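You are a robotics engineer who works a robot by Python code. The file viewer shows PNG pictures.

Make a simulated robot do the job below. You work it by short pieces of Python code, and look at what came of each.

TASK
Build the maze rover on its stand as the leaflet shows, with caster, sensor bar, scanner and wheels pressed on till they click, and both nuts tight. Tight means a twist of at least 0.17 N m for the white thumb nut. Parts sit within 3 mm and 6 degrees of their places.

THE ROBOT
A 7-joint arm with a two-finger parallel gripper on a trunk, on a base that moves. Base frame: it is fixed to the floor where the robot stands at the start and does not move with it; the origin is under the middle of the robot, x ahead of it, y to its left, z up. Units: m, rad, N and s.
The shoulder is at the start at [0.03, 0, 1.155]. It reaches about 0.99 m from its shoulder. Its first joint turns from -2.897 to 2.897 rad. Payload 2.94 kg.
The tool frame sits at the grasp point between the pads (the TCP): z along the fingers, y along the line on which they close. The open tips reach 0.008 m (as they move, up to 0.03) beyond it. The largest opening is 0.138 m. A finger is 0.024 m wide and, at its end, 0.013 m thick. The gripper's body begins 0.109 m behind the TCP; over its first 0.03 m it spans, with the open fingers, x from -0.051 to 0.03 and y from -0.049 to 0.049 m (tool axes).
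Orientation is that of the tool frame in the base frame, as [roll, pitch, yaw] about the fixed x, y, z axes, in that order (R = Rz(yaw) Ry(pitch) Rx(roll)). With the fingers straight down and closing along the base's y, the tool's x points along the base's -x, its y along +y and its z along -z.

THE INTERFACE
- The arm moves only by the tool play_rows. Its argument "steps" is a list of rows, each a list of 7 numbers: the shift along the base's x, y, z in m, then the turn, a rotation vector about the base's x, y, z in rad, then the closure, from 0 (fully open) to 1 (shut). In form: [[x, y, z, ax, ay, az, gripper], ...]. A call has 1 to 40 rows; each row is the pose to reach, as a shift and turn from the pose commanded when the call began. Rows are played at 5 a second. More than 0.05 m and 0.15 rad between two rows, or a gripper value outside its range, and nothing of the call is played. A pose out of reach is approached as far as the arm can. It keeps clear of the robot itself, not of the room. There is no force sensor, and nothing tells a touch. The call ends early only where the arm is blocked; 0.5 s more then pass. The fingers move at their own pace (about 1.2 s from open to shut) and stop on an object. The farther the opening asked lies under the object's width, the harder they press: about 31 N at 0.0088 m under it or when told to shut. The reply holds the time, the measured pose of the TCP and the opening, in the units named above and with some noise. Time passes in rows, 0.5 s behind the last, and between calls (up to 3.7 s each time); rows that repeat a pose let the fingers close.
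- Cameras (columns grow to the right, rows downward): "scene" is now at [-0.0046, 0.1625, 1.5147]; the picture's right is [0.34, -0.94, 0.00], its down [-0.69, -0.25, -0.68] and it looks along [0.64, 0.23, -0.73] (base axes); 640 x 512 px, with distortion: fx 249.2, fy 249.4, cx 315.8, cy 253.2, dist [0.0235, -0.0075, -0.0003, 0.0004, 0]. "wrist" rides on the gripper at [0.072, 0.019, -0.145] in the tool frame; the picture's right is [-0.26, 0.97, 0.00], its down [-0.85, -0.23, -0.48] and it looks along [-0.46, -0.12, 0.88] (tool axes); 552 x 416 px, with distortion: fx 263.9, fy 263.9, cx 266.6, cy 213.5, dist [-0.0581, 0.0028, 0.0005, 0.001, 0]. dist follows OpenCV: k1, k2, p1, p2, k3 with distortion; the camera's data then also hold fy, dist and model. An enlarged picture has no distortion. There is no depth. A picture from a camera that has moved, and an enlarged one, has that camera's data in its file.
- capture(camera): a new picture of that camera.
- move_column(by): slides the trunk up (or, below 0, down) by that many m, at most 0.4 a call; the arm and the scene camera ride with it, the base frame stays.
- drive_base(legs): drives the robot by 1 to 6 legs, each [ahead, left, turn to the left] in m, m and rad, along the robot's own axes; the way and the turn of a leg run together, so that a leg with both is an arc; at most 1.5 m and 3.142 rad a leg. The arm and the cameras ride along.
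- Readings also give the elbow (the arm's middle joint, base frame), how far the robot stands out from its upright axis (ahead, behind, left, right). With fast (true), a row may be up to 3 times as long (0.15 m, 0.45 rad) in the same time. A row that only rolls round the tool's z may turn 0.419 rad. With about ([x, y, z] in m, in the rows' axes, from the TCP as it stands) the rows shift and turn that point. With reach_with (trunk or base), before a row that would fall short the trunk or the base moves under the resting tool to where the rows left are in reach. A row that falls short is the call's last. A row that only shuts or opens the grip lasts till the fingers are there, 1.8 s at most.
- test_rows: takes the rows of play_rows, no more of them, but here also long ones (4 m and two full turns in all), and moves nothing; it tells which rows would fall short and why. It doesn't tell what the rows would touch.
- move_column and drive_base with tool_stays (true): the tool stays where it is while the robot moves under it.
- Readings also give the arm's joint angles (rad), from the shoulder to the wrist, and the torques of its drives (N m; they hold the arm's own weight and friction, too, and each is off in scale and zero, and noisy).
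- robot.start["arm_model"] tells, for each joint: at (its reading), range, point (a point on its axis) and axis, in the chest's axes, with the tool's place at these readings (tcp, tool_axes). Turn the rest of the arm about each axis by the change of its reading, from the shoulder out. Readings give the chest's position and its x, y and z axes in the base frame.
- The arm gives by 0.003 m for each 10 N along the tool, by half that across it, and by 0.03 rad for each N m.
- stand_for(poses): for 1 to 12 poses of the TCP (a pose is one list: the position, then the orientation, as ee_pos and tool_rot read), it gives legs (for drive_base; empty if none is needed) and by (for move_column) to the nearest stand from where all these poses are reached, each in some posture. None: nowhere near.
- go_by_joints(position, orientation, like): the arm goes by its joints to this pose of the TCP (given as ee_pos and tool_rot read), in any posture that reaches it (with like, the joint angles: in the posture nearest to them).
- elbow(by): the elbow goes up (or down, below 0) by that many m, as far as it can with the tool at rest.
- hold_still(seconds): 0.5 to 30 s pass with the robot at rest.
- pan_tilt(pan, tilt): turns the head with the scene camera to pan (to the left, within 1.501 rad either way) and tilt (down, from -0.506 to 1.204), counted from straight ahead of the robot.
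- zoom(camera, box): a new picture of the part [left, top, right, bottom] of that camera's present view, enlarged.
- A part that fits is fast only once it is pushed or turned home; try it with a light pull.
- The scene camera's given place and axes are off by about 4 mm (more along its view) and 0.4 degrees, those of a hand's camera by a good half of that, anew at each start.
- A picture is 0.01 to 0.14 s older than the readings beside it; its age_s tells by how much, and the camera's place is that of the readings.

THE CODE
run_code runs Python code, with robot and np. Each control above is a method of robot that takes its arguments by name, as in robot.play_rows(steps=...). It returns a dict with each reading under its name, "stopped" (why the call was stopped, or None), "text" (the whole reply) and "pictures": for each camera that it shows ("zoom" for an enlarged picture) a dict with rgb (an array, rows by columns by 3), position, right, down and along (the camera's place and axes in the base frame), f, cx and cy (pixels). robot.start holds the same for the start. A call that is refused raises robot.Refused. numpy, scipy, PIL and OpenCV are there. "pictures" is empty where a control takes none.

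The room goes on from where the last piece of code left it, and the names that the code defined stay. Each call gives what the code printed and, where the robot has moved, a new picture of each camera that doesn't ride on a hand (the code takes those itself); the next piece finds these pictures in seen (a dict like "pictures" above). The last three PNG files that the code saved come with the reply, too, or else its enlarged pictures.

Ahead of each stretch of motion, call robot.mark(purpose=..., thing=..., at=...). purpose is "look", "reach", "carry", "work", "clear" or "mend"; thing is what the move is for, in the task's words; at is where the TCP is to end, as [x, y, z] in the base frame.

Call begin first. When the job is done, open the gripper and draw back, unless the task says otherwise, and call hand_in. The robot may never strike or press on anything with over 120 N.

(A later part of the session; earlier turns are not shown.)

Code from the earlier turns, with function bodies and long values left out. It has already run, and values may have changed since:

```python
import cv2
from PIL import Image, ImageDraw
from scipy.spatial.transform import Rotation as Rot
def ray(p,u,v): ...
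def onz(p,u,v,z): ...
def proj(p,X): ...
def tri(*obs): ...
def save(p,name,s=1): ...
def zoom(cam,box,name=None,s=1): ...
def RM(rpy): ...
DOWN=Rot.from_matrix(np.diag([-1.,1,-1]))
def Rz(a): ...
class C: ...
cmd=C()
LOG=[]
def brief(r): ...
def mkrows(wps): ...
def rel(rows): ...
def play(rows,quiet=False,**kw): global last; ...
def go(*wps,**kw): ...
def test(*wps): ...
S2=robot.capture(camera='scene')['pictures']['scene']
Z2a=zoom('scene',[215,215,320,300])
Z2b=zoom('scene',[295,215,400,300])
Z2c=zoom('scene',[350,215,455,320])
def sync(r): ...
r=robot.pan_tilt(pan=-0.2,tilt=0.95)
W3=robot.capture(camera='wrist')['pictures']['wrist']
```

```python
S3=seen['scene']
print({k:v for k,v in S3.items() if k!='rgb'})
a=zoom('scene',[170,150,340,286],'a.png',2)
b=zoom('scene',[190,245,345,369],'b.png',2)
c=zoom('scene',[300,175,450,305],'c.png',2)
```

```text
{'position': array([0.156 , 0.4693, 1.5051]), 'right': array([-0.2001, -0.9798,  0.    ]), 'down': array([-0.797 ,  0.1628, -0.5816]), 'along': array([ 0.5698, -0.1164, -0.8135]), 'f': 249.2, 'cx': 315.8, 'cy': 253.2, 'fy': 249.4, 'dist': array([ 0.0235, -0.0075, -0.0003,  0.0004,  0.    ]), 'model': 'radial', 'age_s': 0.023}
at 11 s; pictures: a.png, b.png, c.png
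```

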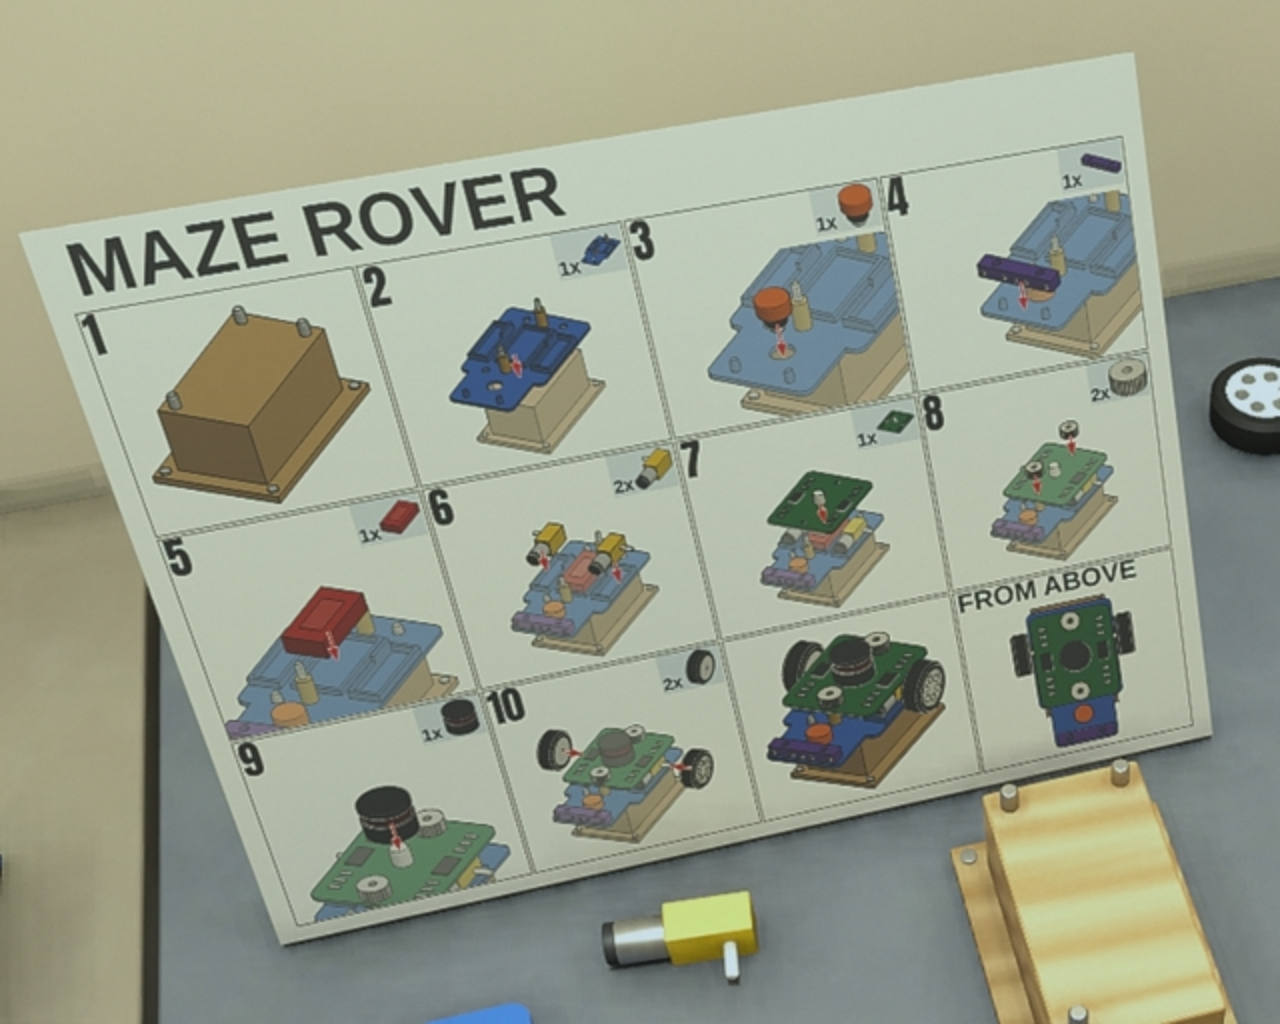

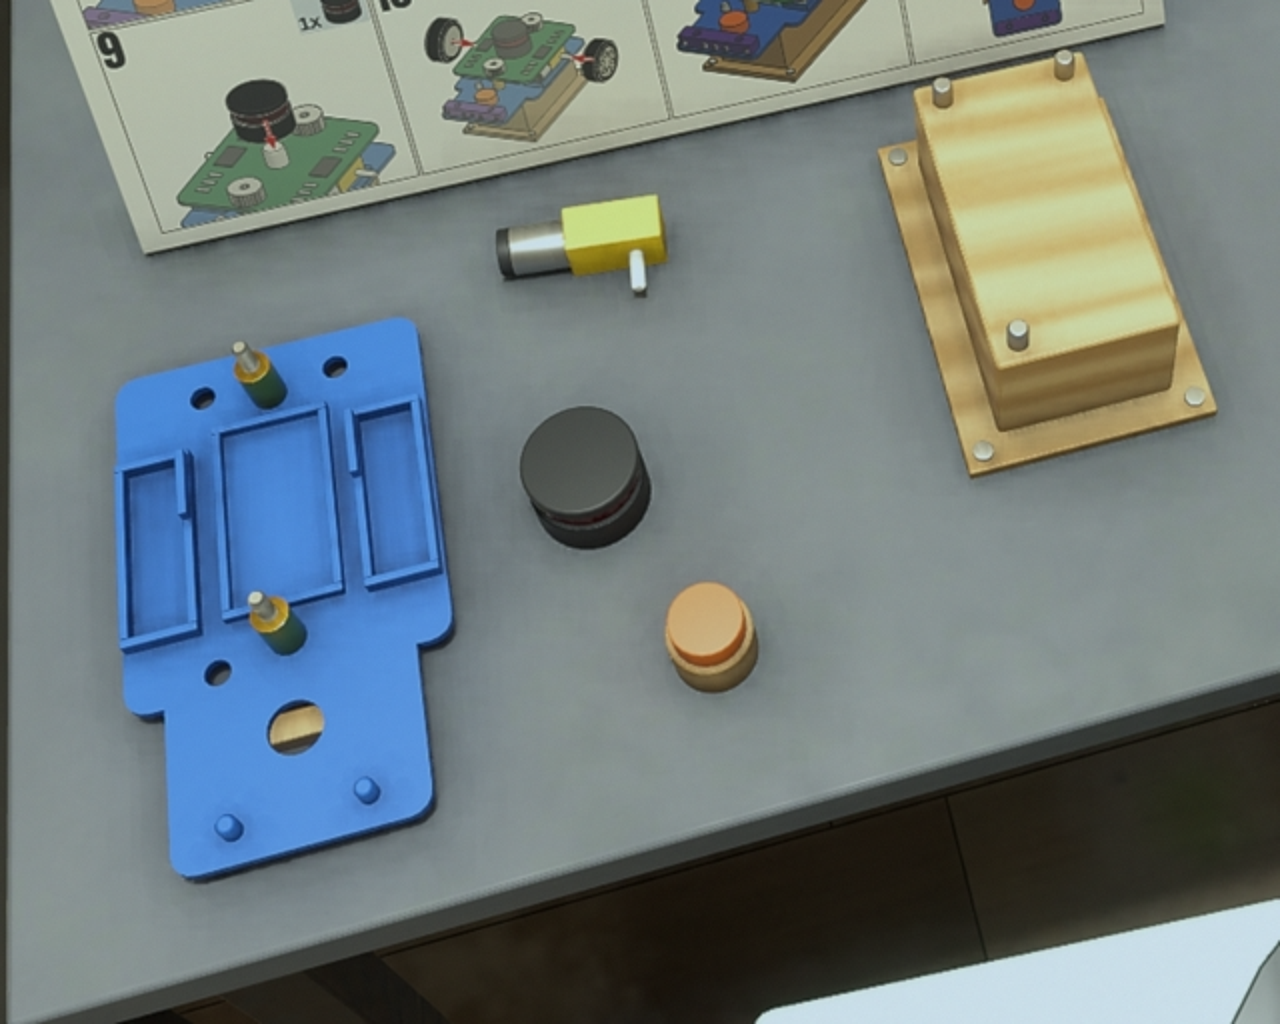

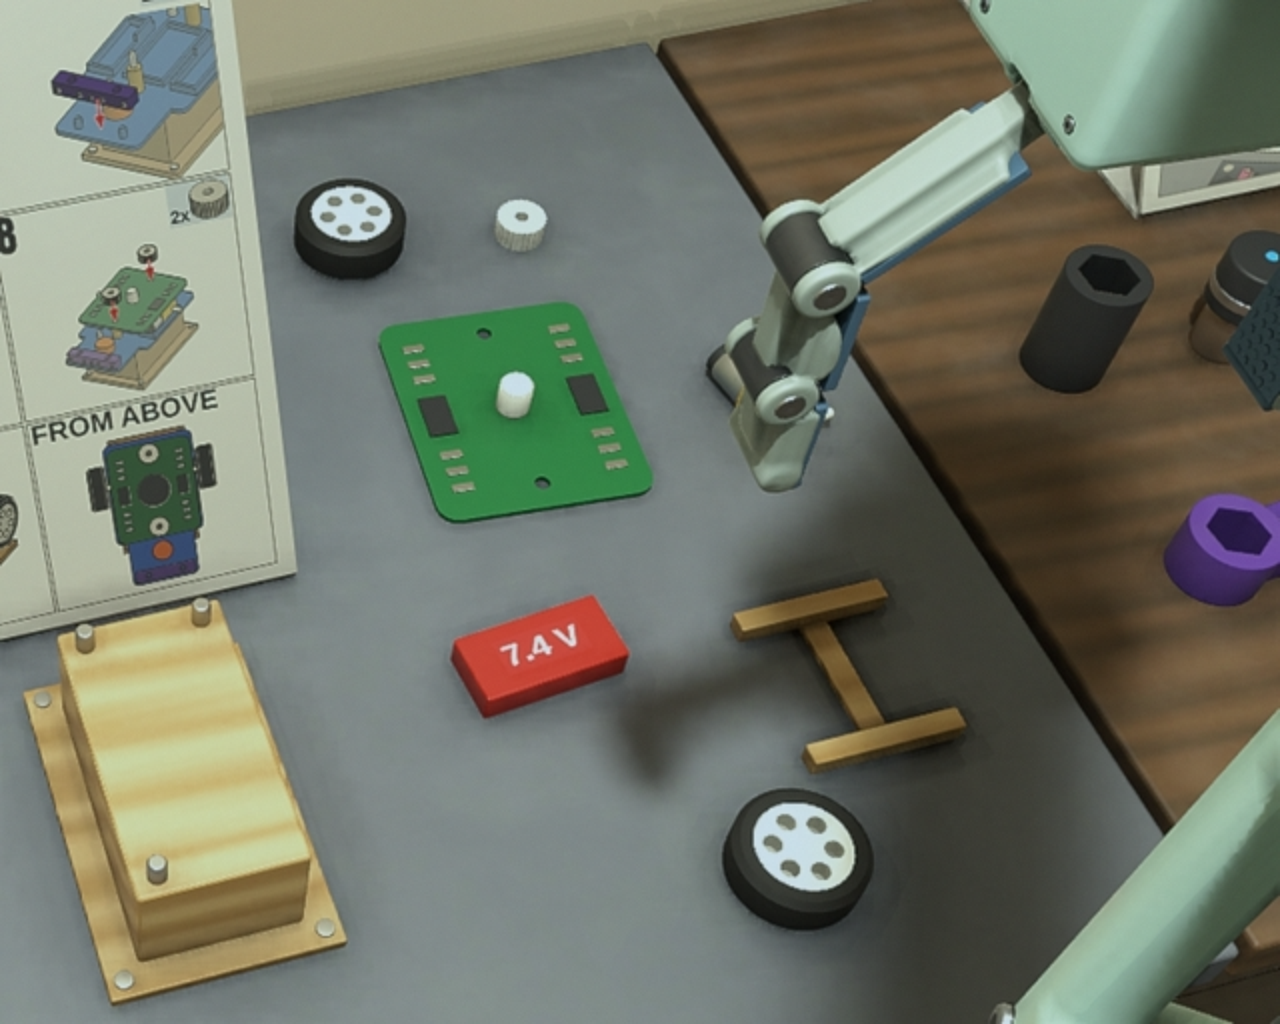

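```python
for i in range(4):
    q=robot.capture(camera='wrist'); p=q['pictures']['wrist']; print(p['position'],p['right'],p['down'],p['along'],p['age_s'])
print(q.keys())
for i in range(2):
    p=robot.capture(camera='scene')['pictures']['scene']; print(p['position'],p['right'],p['along'])
# leaflet corners
print('leaf top L',tri((S2,258.5,157.5),(S3,172.5,181)),'top R',tri((S2,369,174),(S3,321,157)))
print('leaf bot L',tri((S2,254,234),(S3,207.5,275.5)),'bot R',tri((S2,353.5,254),(S3,331,248)))
a=zoom('wrist',[260,200,420,340],'a.png',2)
b=zoom('wrist',[330,230,440,320],'b.png',2)
c=zoom('scene',[330,200,390,248],'c.png',2)
```

```text
[0.3951 0.1849 1.2445] [0.2617 0.9652 0.0001] [ 0.8485 -0.2301  0.4766] [ 0.46   -0.1247 -0.8791] 0.027
[0.3951 0.1849 1.2445] [0.2617 0.9652 0.0001] [ 0.8485 -0.2301  0.4766] [ 0.46   -0.1247 -0.8791] 0.027
[0.3951 0.1849 1.2445] [0.2617 0.9652 0.0001] [ 0.8485 -0.2301  0.4766] [ 0.46   -0.1247 -0.8791] 0.027
[0.3951 0.1849 1.2445] [0.2617 0.9652 0.0001] [ 0.8485 -0.2301  0.4766] [ 0.46   -0.1247 -0.8791] 0.027
dict_keys(['stopped', 'text', 'taken', 'pictures'])
[0.156  0.4693 1.5051] [-0.2001 -0.9798  0.    ] [ 0.5698 -0.1164 -0.8135]
[0.156  0.4693 1.5051] [-0.2001 -0.9798  0.    ] [ 0.5698 -0.1164 -0.8135]
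leaf top L (array([0.7704, 0.7357, 1.0701]), [0.0001, 0.0001]) top R (array([0.7964, 0.3231, 1.0706]), [0.001, 0.001])
leaf bot L (array([0.6276, 0.7286, 0.8085]), [0.0003, 0.0003]) bot R (array([0.654 , 0.3132, 0.8126]), [0.0016, 0.0016])
at 11 s; pictures: a.png, b.png, c.png
```

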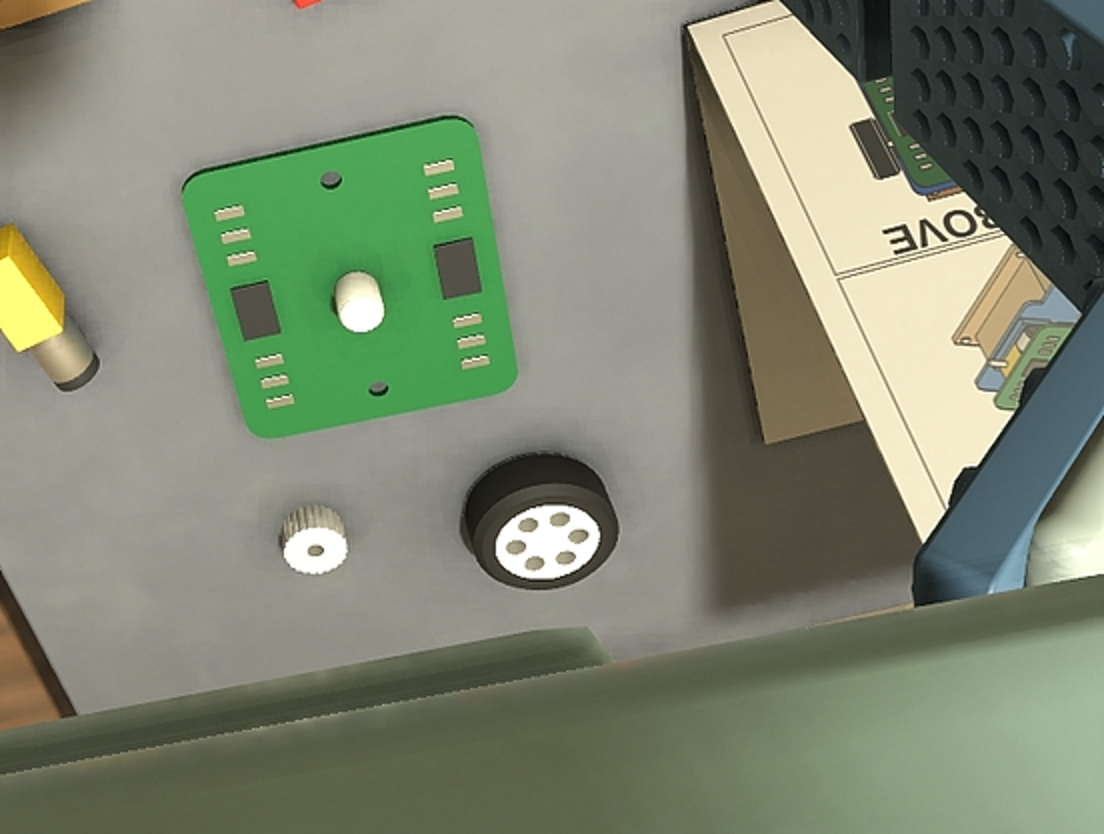

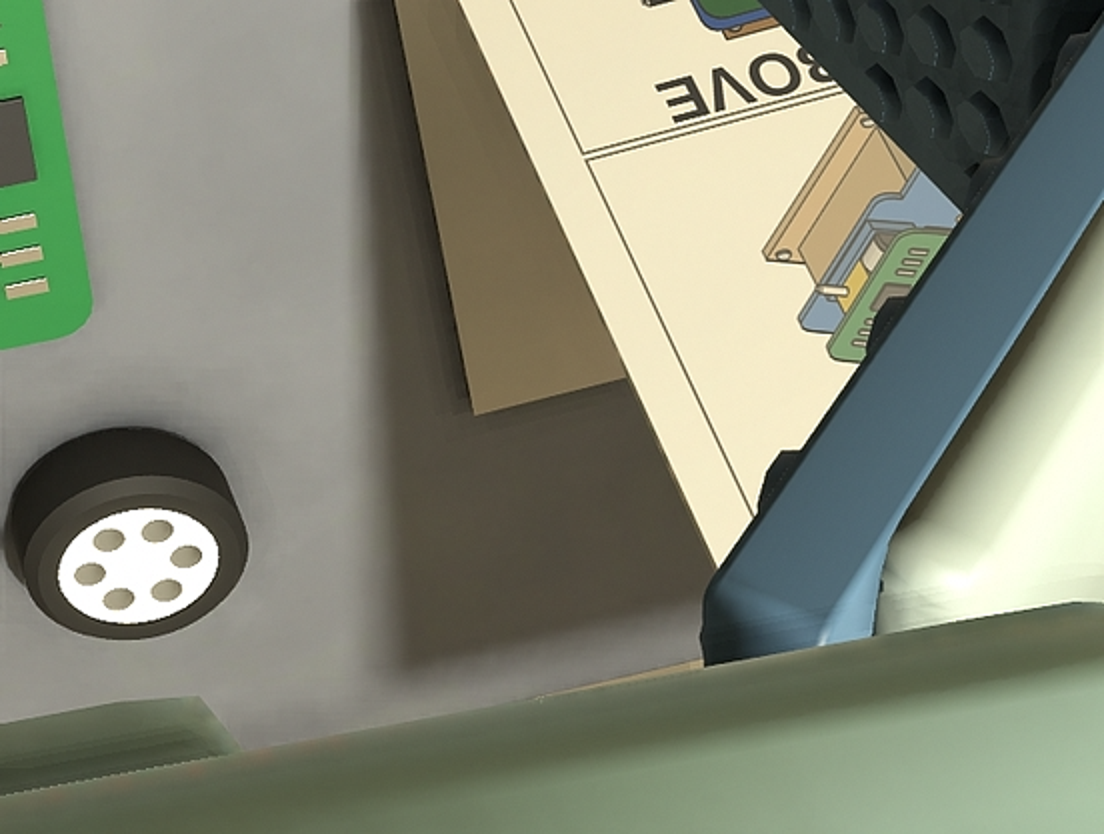

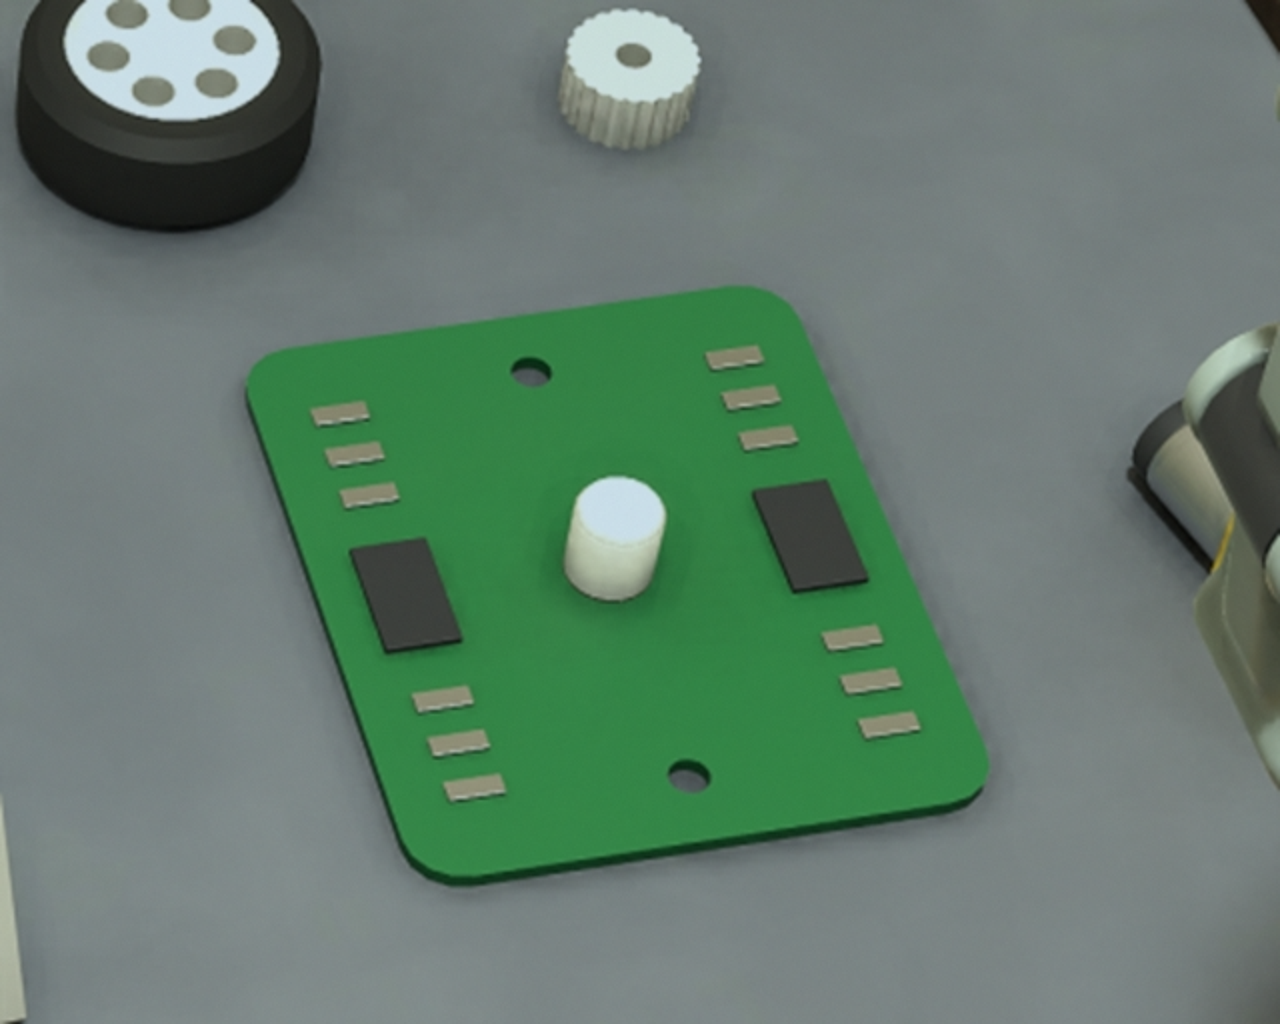

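```python
import time, pickle
from scipy.optimize import least_squares
from scipy import ndimage as ndi
BASE={}
def cap(cam):
    BASE[cam]=robot.capture(camera=cam)['pictures'][cam]; return BASE[cam]
def zat(cam,X,mag=6,name=None,s=1.5):
    p=cap(cam); H,W=p['rgb'].shape[:2]
    u,v=proj(p,X); w=W/mag; h=H/mag
    l=float(np.clip(u-w/2,0,W-w)); t=float(np.clip(v-h/2,0,H-h))
    z=robot.zoom(camera=cam,box=[int(round(l)),int(round(t)),int(round(l+w)),int(round(t+h))])['pictures']['zoom']
    z['cam']=cam
    if name: save(z,name,s)
    return z
def ortho(p,c,size,z,name=None,n=900,grid=0.01,ang=0,marks=()):
    # top view: image up = +x (turned by ang), image left = +y
    s=(np.arange(n)-(n-1)/2)/n*size
    a,b=np.meshgrid(-s,-s,indexing='ij')
    ca,sa=np.cos(ang),np.sin(ang)
    X=np.stack([c[0]+a*ca-b*sa,c[1]+a*sa+b*ca,np.full_like(a,z)],-1).reshape(-1,3)
    uv=fproj(p,X).reshape(n,n,2).astype(np.float32)
    im=cv2.remap(p['rgb'],uv[...,0],uv[...,1],cv2.INTER_CUBIC)
    if name:
        I=Image.fromarray(im); d=ImageDraw.Draw(I,'RGBA')
        k=int(size/2/grid)
        for i in range(-k,k+1):
            q=(n-1)/2-i*grid/size*n
            d.line([(0,q),(n,q)],fill=(255,255,0,70)); d.line([(q,0),(q,n)],fill=(255,255,0,70))
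            d.text((2,q),'%.3f'%((c[0] if ang==0 else 0)+i*grid),fill=(255,0,0,255)); d.text((q,2),'%.3f'%((c[1] if ang==0 else 0)+i*grid),fill=(255,0,0,255))
        I.save(name)
    return im
def fproj(p,X):
    X=np.atleast_2d(X)-np.array(p['position']); zc=X@p['along']
    x=X@p['right']/zc; y=X@p['down']/zc
    if p.get('dist') is not None:
        k1,k2,p1,p2,k3=p['dist']; r2=x*x+y*y; k=1+k1*r2+k2*r2**2+k3*r2**3
        x,y=x*k+2*p1*x*y+p2*(r2+2*x*x), y*k+p1*(r2+2*y*y)+2*p2*x*y
    return np.stack([p['f']*x+p['cx'],p.get('fy',p['f'])*y+p['cy']],-1)
t=time.time()
S3st=zat('scene',[0.54,0.385,0.86],6,'a.png'); print(time.time()-t)
S3ch=zat('scene',[0.465,0.665,0.82],6,'b.png')
W3st=zat('wrist',[0.52,0.385,0.85],4,'c.png')
S3mid=zat('scene',[0.50,0.54,0.82],6); S3bd=zat('scene',[0.77,0.18,0.82],6); S3wh=zat('scene',[0.52,0.17,0.82],6)
W3bd=zat('wrist',[0.76,0.18,0.82],4.5); W3wh=zat('wrist',[0.51,0.16,0.82],4); W3mid=zat('wrist',[0.48,0.54,0.82],4); W3mo=zat('wrist',[0.69,0.07,0.82],6)
```

```text
2.5061748027801514
at 11 s; pictures: a.png, b.png, c.png
```

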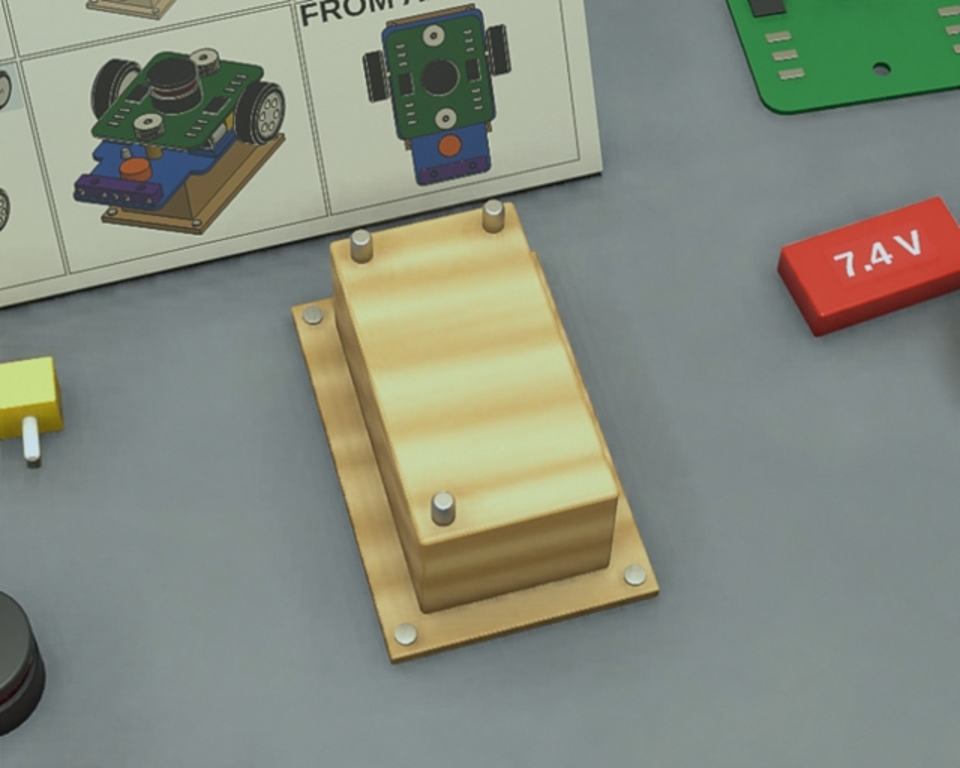

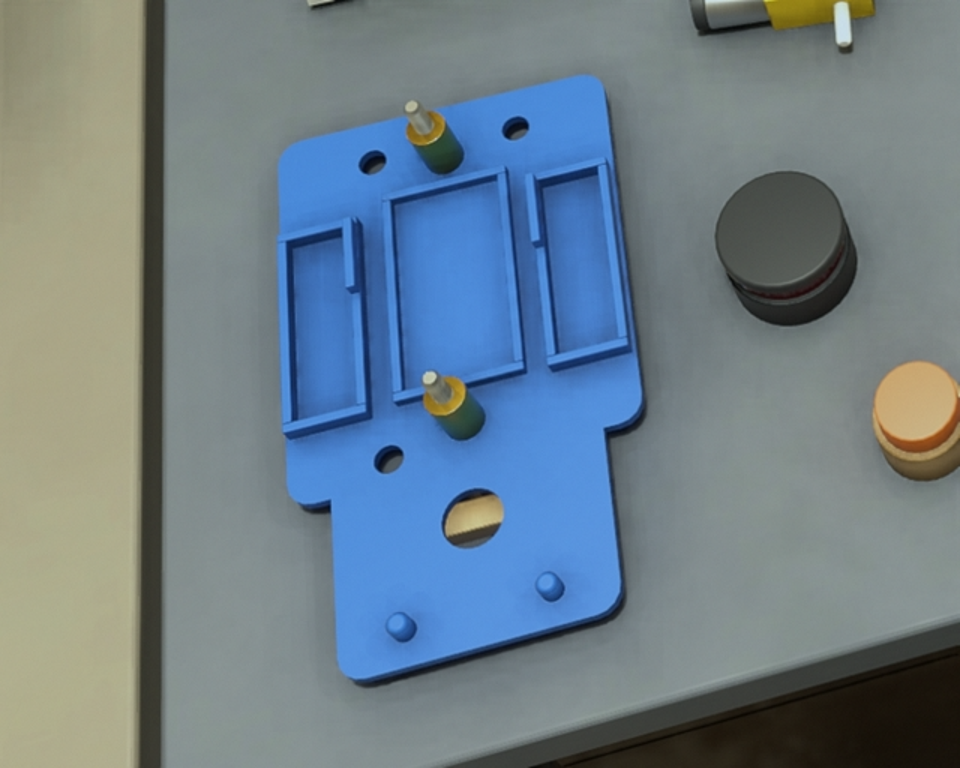

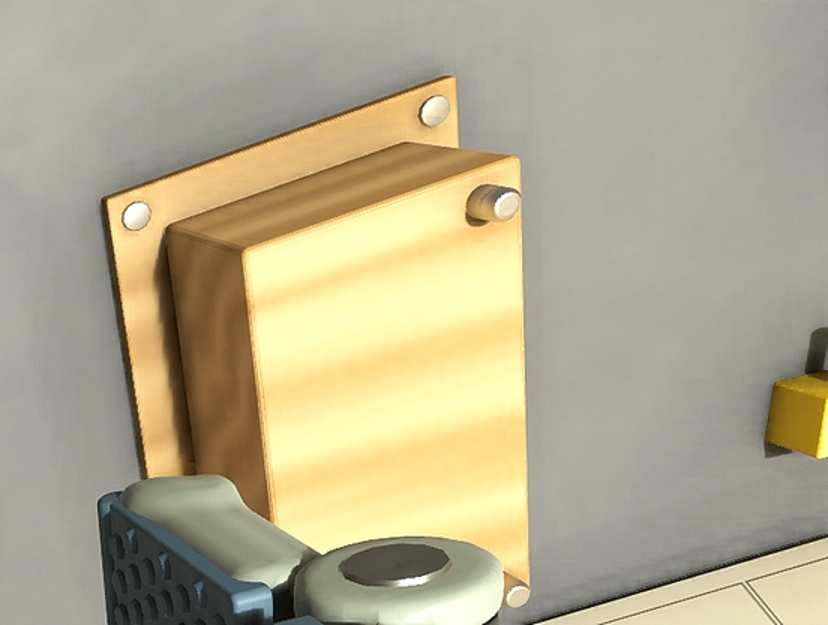

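```python
k=1/1.5
def T(*o): 
    X,e=tri(*o); return np.round(X,4),e
print('screwFL',T((S3st,405*k,633*k),(W3st,434*k,109*k)))
print('screwFR',T((S3st,635*k,574*k),(W3st,136*k,215*k)))
print('pinF top',T((S3st,443*k,500*k),(W3st,507*k,204*k)))
print('pinBL top',T((S3st,360*k,237*k),(W3st,517*k,597*k)))
print('top FR',T((S3st,617*k,495*k),(W3st,245*k,251*k)),'top FL',T((S3st,422*k,545*k),(W3st,519*k,156*k)))
print('base FL',T((S3st,391*k,657*k),(W3st,456*k,77*k)))
save(Z2a,'a.png',1.5); save(W3mid,'b.png',1.5); save(S3mid,'c.png',1.5)
```

```text
screwFL (array([0.4817, 0.4222, 0.799 ]), [0.0025, 0.0025])
screwFR (array([0.4874, 0.3398, 0.7999]), [0.0023, 0.0023])
pinF top (array([0.4958, 0.4059, 0.8628]), [0.0021, 0.0021])
pinBL top (array([0.6043, 0.4144, 0.8613]), [0.0023, 0.0023])
top FR (array([0.4927, 0.3482, 0.8511]), [0.0018, 0.0018]) top FL (array([0.4876, 0.4148, 0.8512]), [0.0017, 0.0017])
base FL (array([0.4749, 0.4285, 0.7975]), [0.0022, 0.0022])
at 11 s; pictures: a.png, b.png, c.png
```

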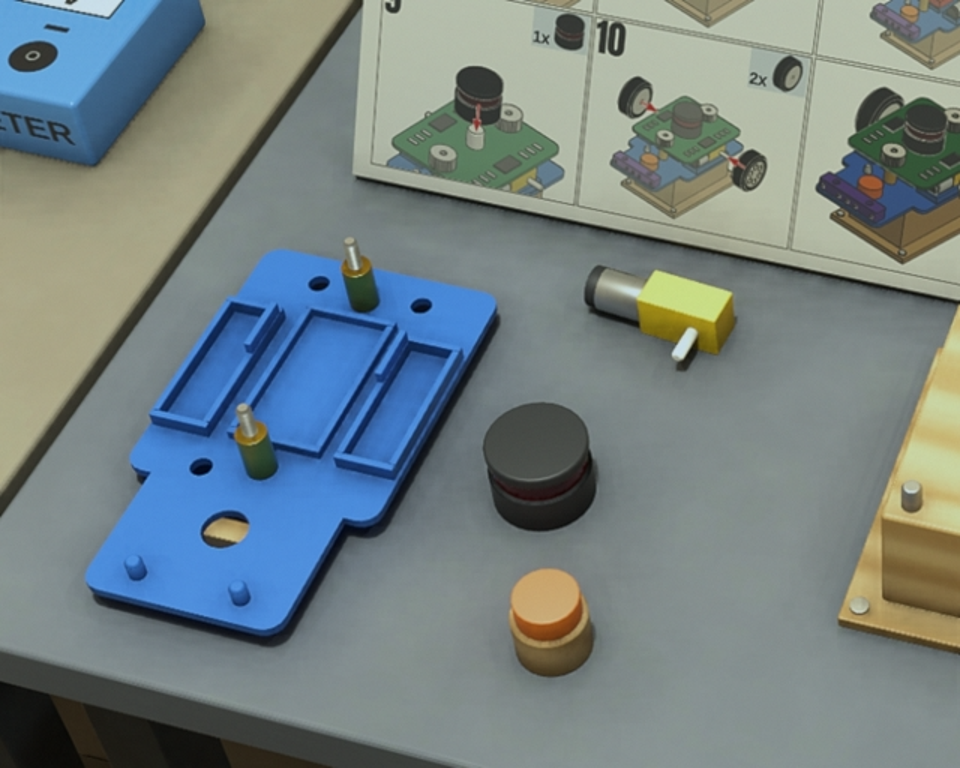

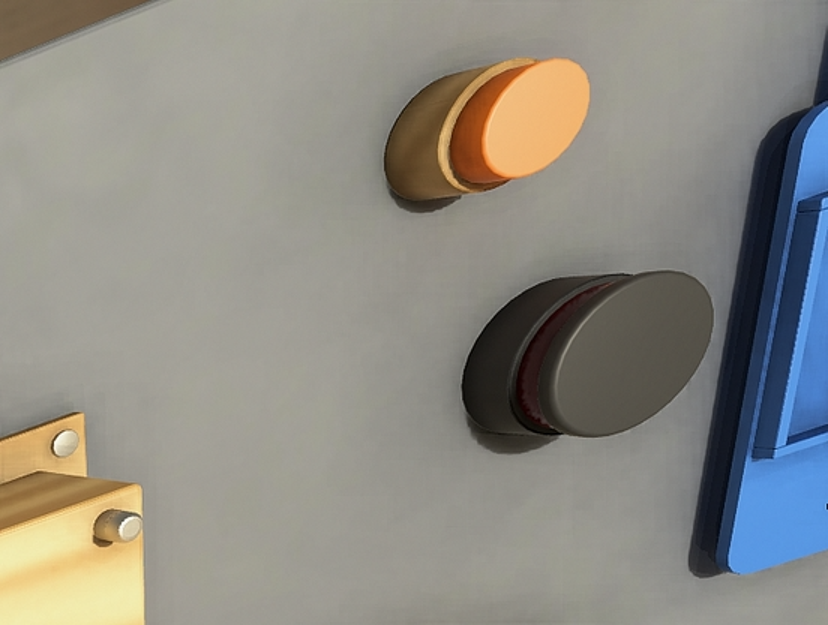

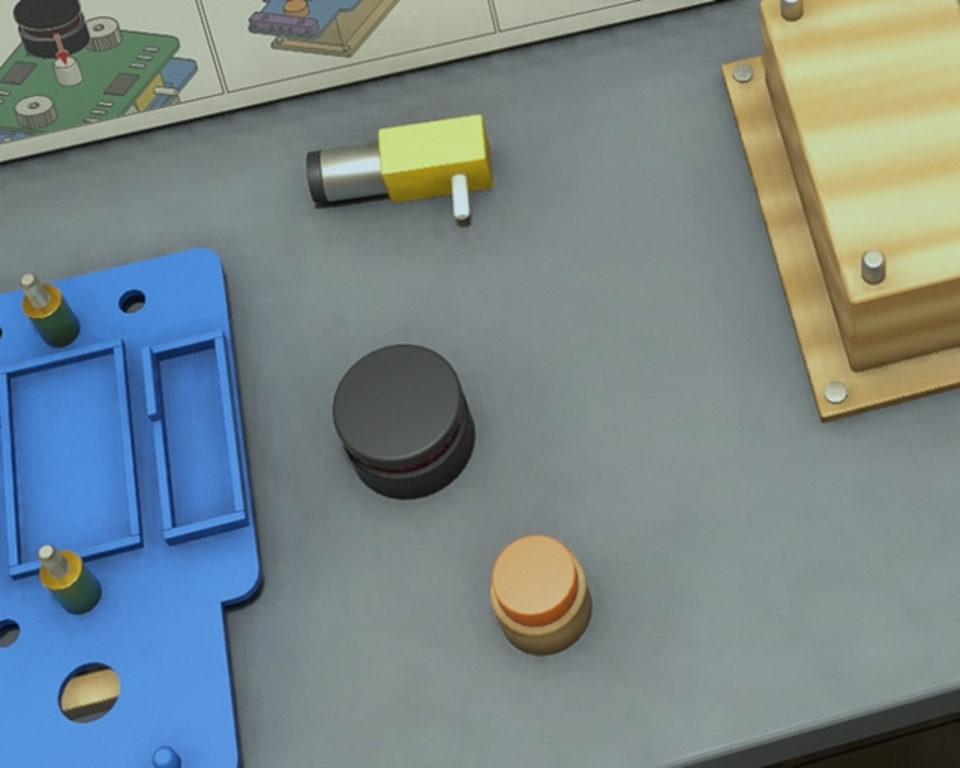

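```python
for n,a,b in [('hBL',(318,283),(372,162)),('hBR',(421,305),(516,128)),('hF',(201,466),(389,459)),('hC',(225,528),(472,518)),('postB',(349,241),(412,106)),('postF',(242,408),(430,378)),('pegL',(133,560),(398,621)),('pegR',(238,586),(548,580))]:
    print(n,T((Z2a,a[0]*k,a[1]*k),(S3ch,b[0]*k,b[1]*k)))
print('scanner',T((Z2a,536*k,441*k),(S3mid,398*k,402*k)),T((W3mid,632*k,353*k),(S3mid,398*k,402*k)))
print('caster',T((Z2a,546*k,596*k),(S3mid,534*k,571*k)),T((W3mid,538*k,118*k),(S3mid,534*k,571*k)))
cmd.R=DOWN*Rot.from_rotvec([0,0,0])
cmd.p=np.array([0.4676,0.1652,1.0996])
YAW=np.radians(4)
robot.mark(purpose='reach',thing='chassis',at=[0.485,0.668,0.82])
r=go(([0.49,0.28,1.03],Rz(YAW/2)*DOWN,0.05),([0.52,0.385,0.975],Rz(YAW)*DOWN,0.1))
W4=cap('wrist'); save(W4,'w.png',2)
W4st=zat('wrist',[0.545,0.385,0.85],2.2,'a.png',2)
```

```text
hBL (array([0.5511, 0.701 , 0.8198]), [0.0008, 0.0008])
hBR (array([0.5546, 0.6532, 0.8197]), [0.0006, 0.0006])
hF (array([0.4454, 0.6928, 0.8196]), [0.0007, 0.0007])
hC (array([0.4219, 0.6676, 0.8186]), [0.0005, 0.0005])
postB (array([0.5481, 0.6766, 0.8562]), [0.0008, 0.0008])
postF (array([0.4531, 0.6695, 0.8557]), [0.0007, 0.0007])
pegL (array([0.3915, 0.6865, 0.8274]), [0.0009, 0.0009])
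pegR (array([0.3953, 0.6432, 0.826 ]), [0.0008, 0.0008])
scanner (array([0.4912, 0.5649, 0.8359]), [0.0005, 0.0005]) (array([0.4957, 0.5657, 0.8227]), [0.0024, 0.0024])
caster (array([0.4266, 0.5284, 0.8333]), [0.0009, 0.0009]) (array([0.4289, 0.5278, 0.8243]), [0.0023, 0.0023])
t 12.7 pos [0.519, 0.3852, 0.9765] err mm [-1.   0.2  1.5] rot err deg [-0.34  0.21 -0.07] gap 0.1238 stopped None
   q [-0.283, 0.157, -0.178, 2.337, 0.035, 0.656, 0.01] tau [-0.63, -9.85, 0.0, -5.75, 0.02, -0.04, -0.01]
   extra {"joints allow a turn about the tool's z of": [3.142, -3.142]}
at 13 s; pictures: scene, w.png, a.png
```

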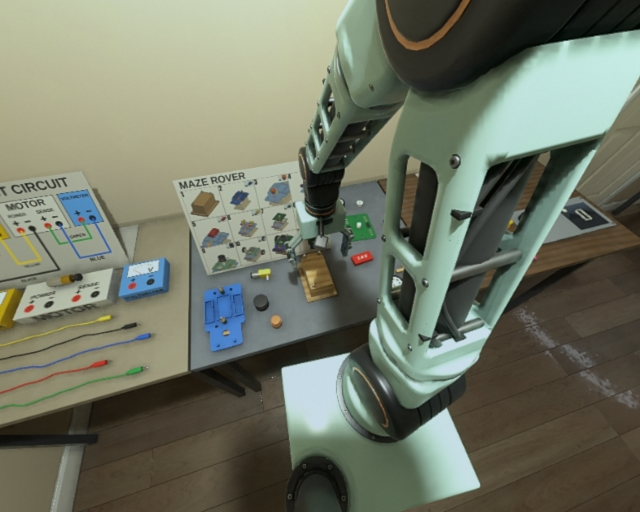

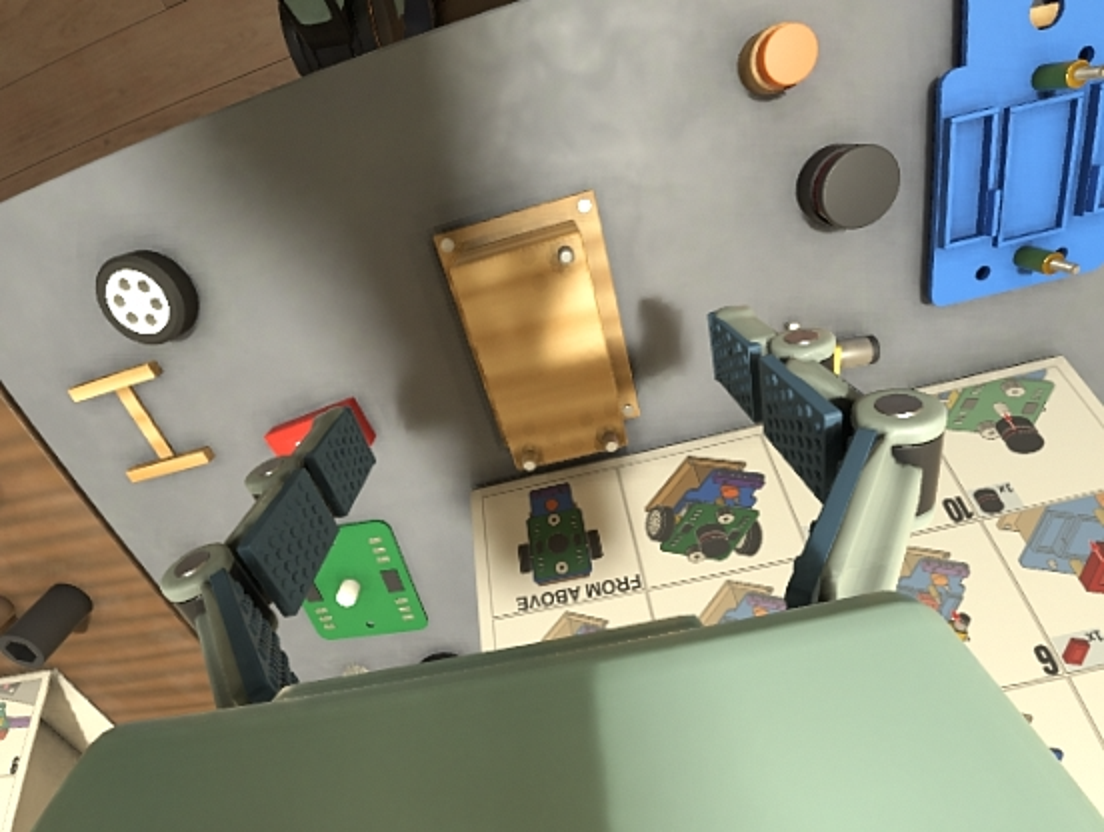

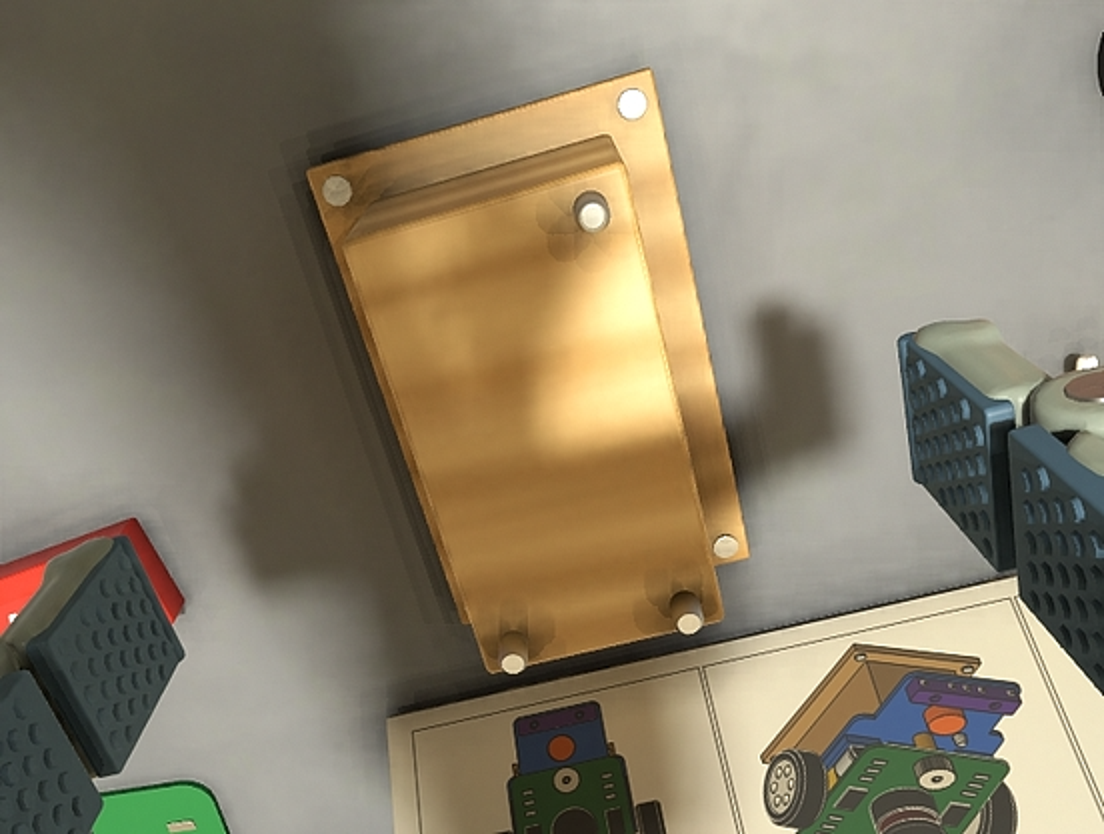

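```python
def basis(n):
    n=np.array(n,float); n/=np.linalg.norm(n)
    a=np.cross([0,1,0],n) if abs(n[1])<0.9 else np.cross(n,[0,0,1]); a/=np.linalg.norm(a)
    return a,np.cross(n,a),n
def samp(p,X,sig=0.7):
    key='_g%.2f'%sig
    if key not in p: p[key]=cv2.GaussianBlur(p['rgb'].astype(np.float32),(0,0),sig)
    uv=fproj(p,X.reshape(-1,3)).reshape(X.shape[:-1]+(2,)).astype(np.float32)
    return cv2.remap(p[key],uv[...,0],uv[...,1],cv2.INTER_LINEAR,borderMode=cv2.BORDER_REPLICATE)
def fitcirc(p,X,r,dr=None,n=(0,0,1),arcs=None,fixr=False,pol=None,it=4):
    a,b,n=basis(n); X=np.array(X,float); dr=dr or 0.4*r
    th=np.radians(np.arange(0,360,4.))
    if arcs: th=np.radians(np.concatenate([np.arange(s,e,3.) for s,e in arcs]))
    U=np.cos(th)[:,None]*a+np.sin(th)[:,None]*b
    for i in range(it):
        rs=r+np.linspace(-dr,dr,61)
        I=samp(p,X+U[:,None,:]*rs[None,:,None])
        G=ndi.gaussian_filter1d(I,1.5,axis=1,order=1)
        g=np.linalg.norm(G,axis=2) if pol is None else np.clip(G@np.array(pol,float),0,None)
        g=g*np.exp(-0.5*((rs-r)/dr/1.0)**2)
        j=np.clip(g.argmax(1),1,59); ii=np.arange(len(th))
        y0,y1,y2=g[ii,j-1],g[ii,j],g[ii,j+1]
        off=np.clip(0.5*(y0-y2)/(y0-2*y1+y2-1e-9),-1,1)
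        rr=rs[j]+off*(rs[1]-rs[0]); P=np.stack([np.cos(th),np.sin(th)],1)*rr[:,None]
        w=np.sqrt(np.clip(y1/np.percentile(y1,70),0,1))
        f=lambda q:w*(np.linalg.norm(P-q[:2],axis=1)-(r if fixr else q[2]))*1e3
        s=least_squares(f,[0,0,r],loss='cauchy',f_scale=max(0.08,dr*1e3*0.12),x_scale=1e-3)
        E=X+P[:,:1]*a+P[:,1:]*b
        X=X+s.x[0]*a+s.x[1]*b
        if not fixr: r=s.x[2]
        dr=max(dr*0.65,0.0004)
    return dict(X=X,r=r,uv=fproj(p,X)[0],res=float(np.median(np.abs(s.fun))),E=E,p=p,n=n)
def sheet(fits,name,cell=220,cols=5):
    ims=[]
    for lab,f in fits:
        p=f['p']; a,b,n=basis(f['n']); th=np.linspace(0,2*np.pi,25)[:-1]
        cc=fproj(p,f['X']+f['r']*(np.cos(th)[:,None]*a+np.sin(th)[:,None]*b))
        R=np.abs(cc-f['uv']).max()*1.8; s=cell/(2*R)
        M=np.array([[s,0,cell/2-s*f['uv'][0]],[0,s,cell/2-s*f['uv'][1]]])
        im=cv2.warpAffine(p['rgb'],M,(cell,cell),flags=cv2.INTER_CUBIC)
        for q in list(cc)+[f['uv']]:
            q=M@[q[0],q[1],1]; cv2.circle(im,(int(q[0]*16),int(q[1]*16)),20,(255,0,0),-1,cv2.LINE_AA,4)
        cv2.putText(im,'%s r%.2f e%.2f'%(lab,f['r']*1e3,f['res']),(2,13),0,0.42,(255,255,0),1,cv2.LINE_AA); ims.append(im)
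    while len(ims)%cols: ims.append(np.zeros_like(ims[0]))
    Image.fromarray(np.vstack([np.hstack(ims[i:i+cols]) for i in range(0,len(ims),cols)])).save(name)
for p_ in (Z2a,Z2b,Z2c): p_['cam']='scene'
W4a=zat('wrist',[0.49,0.385,0.83],3.6); W4b=zat('wrist',[0.605,0.395,0.85],5); W4c=zat('wrist',[0.46,0.55,0.825],3); W4d=zat('wrist',[0.50,0.66,0.82],2.6); W4e=zat('wrist',[0.47,0.15,0.82],5); W4f=zat('wrist',[0.73,0.19,0.81],5)
W4st['cam']='wrist'
OBS=[]
def add(name,p,uv=None,z=None,r=None,X=None,sig=0.5,**kw):
    if X is None: X=onz(p,uv[0],uv[1],z)
    f=fitcirc(p,X,r,**kw); OBS.append(dict(name=name,p=p,uv=f['uv'],sig=sig,r=f['r'],X=f['X'])); FITS.append((name,f)); return f
FITS=[]
def px(u,v,s): return ((u+.5)/s-.5,(v+.5)/s-.5)
for nm,(u,v),z,rr,pz in [('sFL',(632,103),.80,.0036,W4a),('sFR',(338,191),.80,.0036,W4a),('sBL',(725,546),.80,.0036,W4b),('pF',(591,216),.863,.0024,W4a),('pBL',(689,621),.863,.0024,W4b),('pBR',(513,662),.863,.0024,W4b)]:
    add(nm,pz,X=onz(W4st,*px(u,v,2),z),r=rr)
for nm,(u,v),z,rr in [('sFL',(405,633),.80,.0036),('sFR',(635,574),.80,.0036),('sBL',(313,315),.80,.0036),('pF',(443,500),.863,.0024),('pBL',(360,237),.863,.0024),('pBR',(493,207),.863,.0024)]:
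    add(nm,S3st,px(u,v,1.5),z,rr)
for nm,(u,v),z,rr in [('sFL',(434,109),.80,.0036),('sFR',(136,215),.80,.0036),('pF',(507,204),.863,.0024),('pBL',(517,597),.863,.0024)]:
    add(nm,W3st,px(u,v,1.5),z,rr)
for nm,a,b,z,rr in [('hBL',(318,283),(372,162),.81,.004),('hBR',(421,305),(516,128),.81,.004),('hF',(201,466),(389,459),.81,.004),('hC',(225,528),(472,518),.81,.009)]:
    add(nm,Z2a,px(*a,1.5),z,rr); add(nm,S3ch,px(*b,1.5),z,rr)
add('sFL',Z2a,px(859,605,1.5),.80,.0036); add('pF',Z2a,px(911,487,1.5),.863,.0024)
sheet(FITS,'a.png',cols=6,cell=200)
save(W4d,'b.png',1.5); save(W3bd,'c.png',1.5)
```

```text
at 13 s; pictures: a.png, b.png, c.png
```

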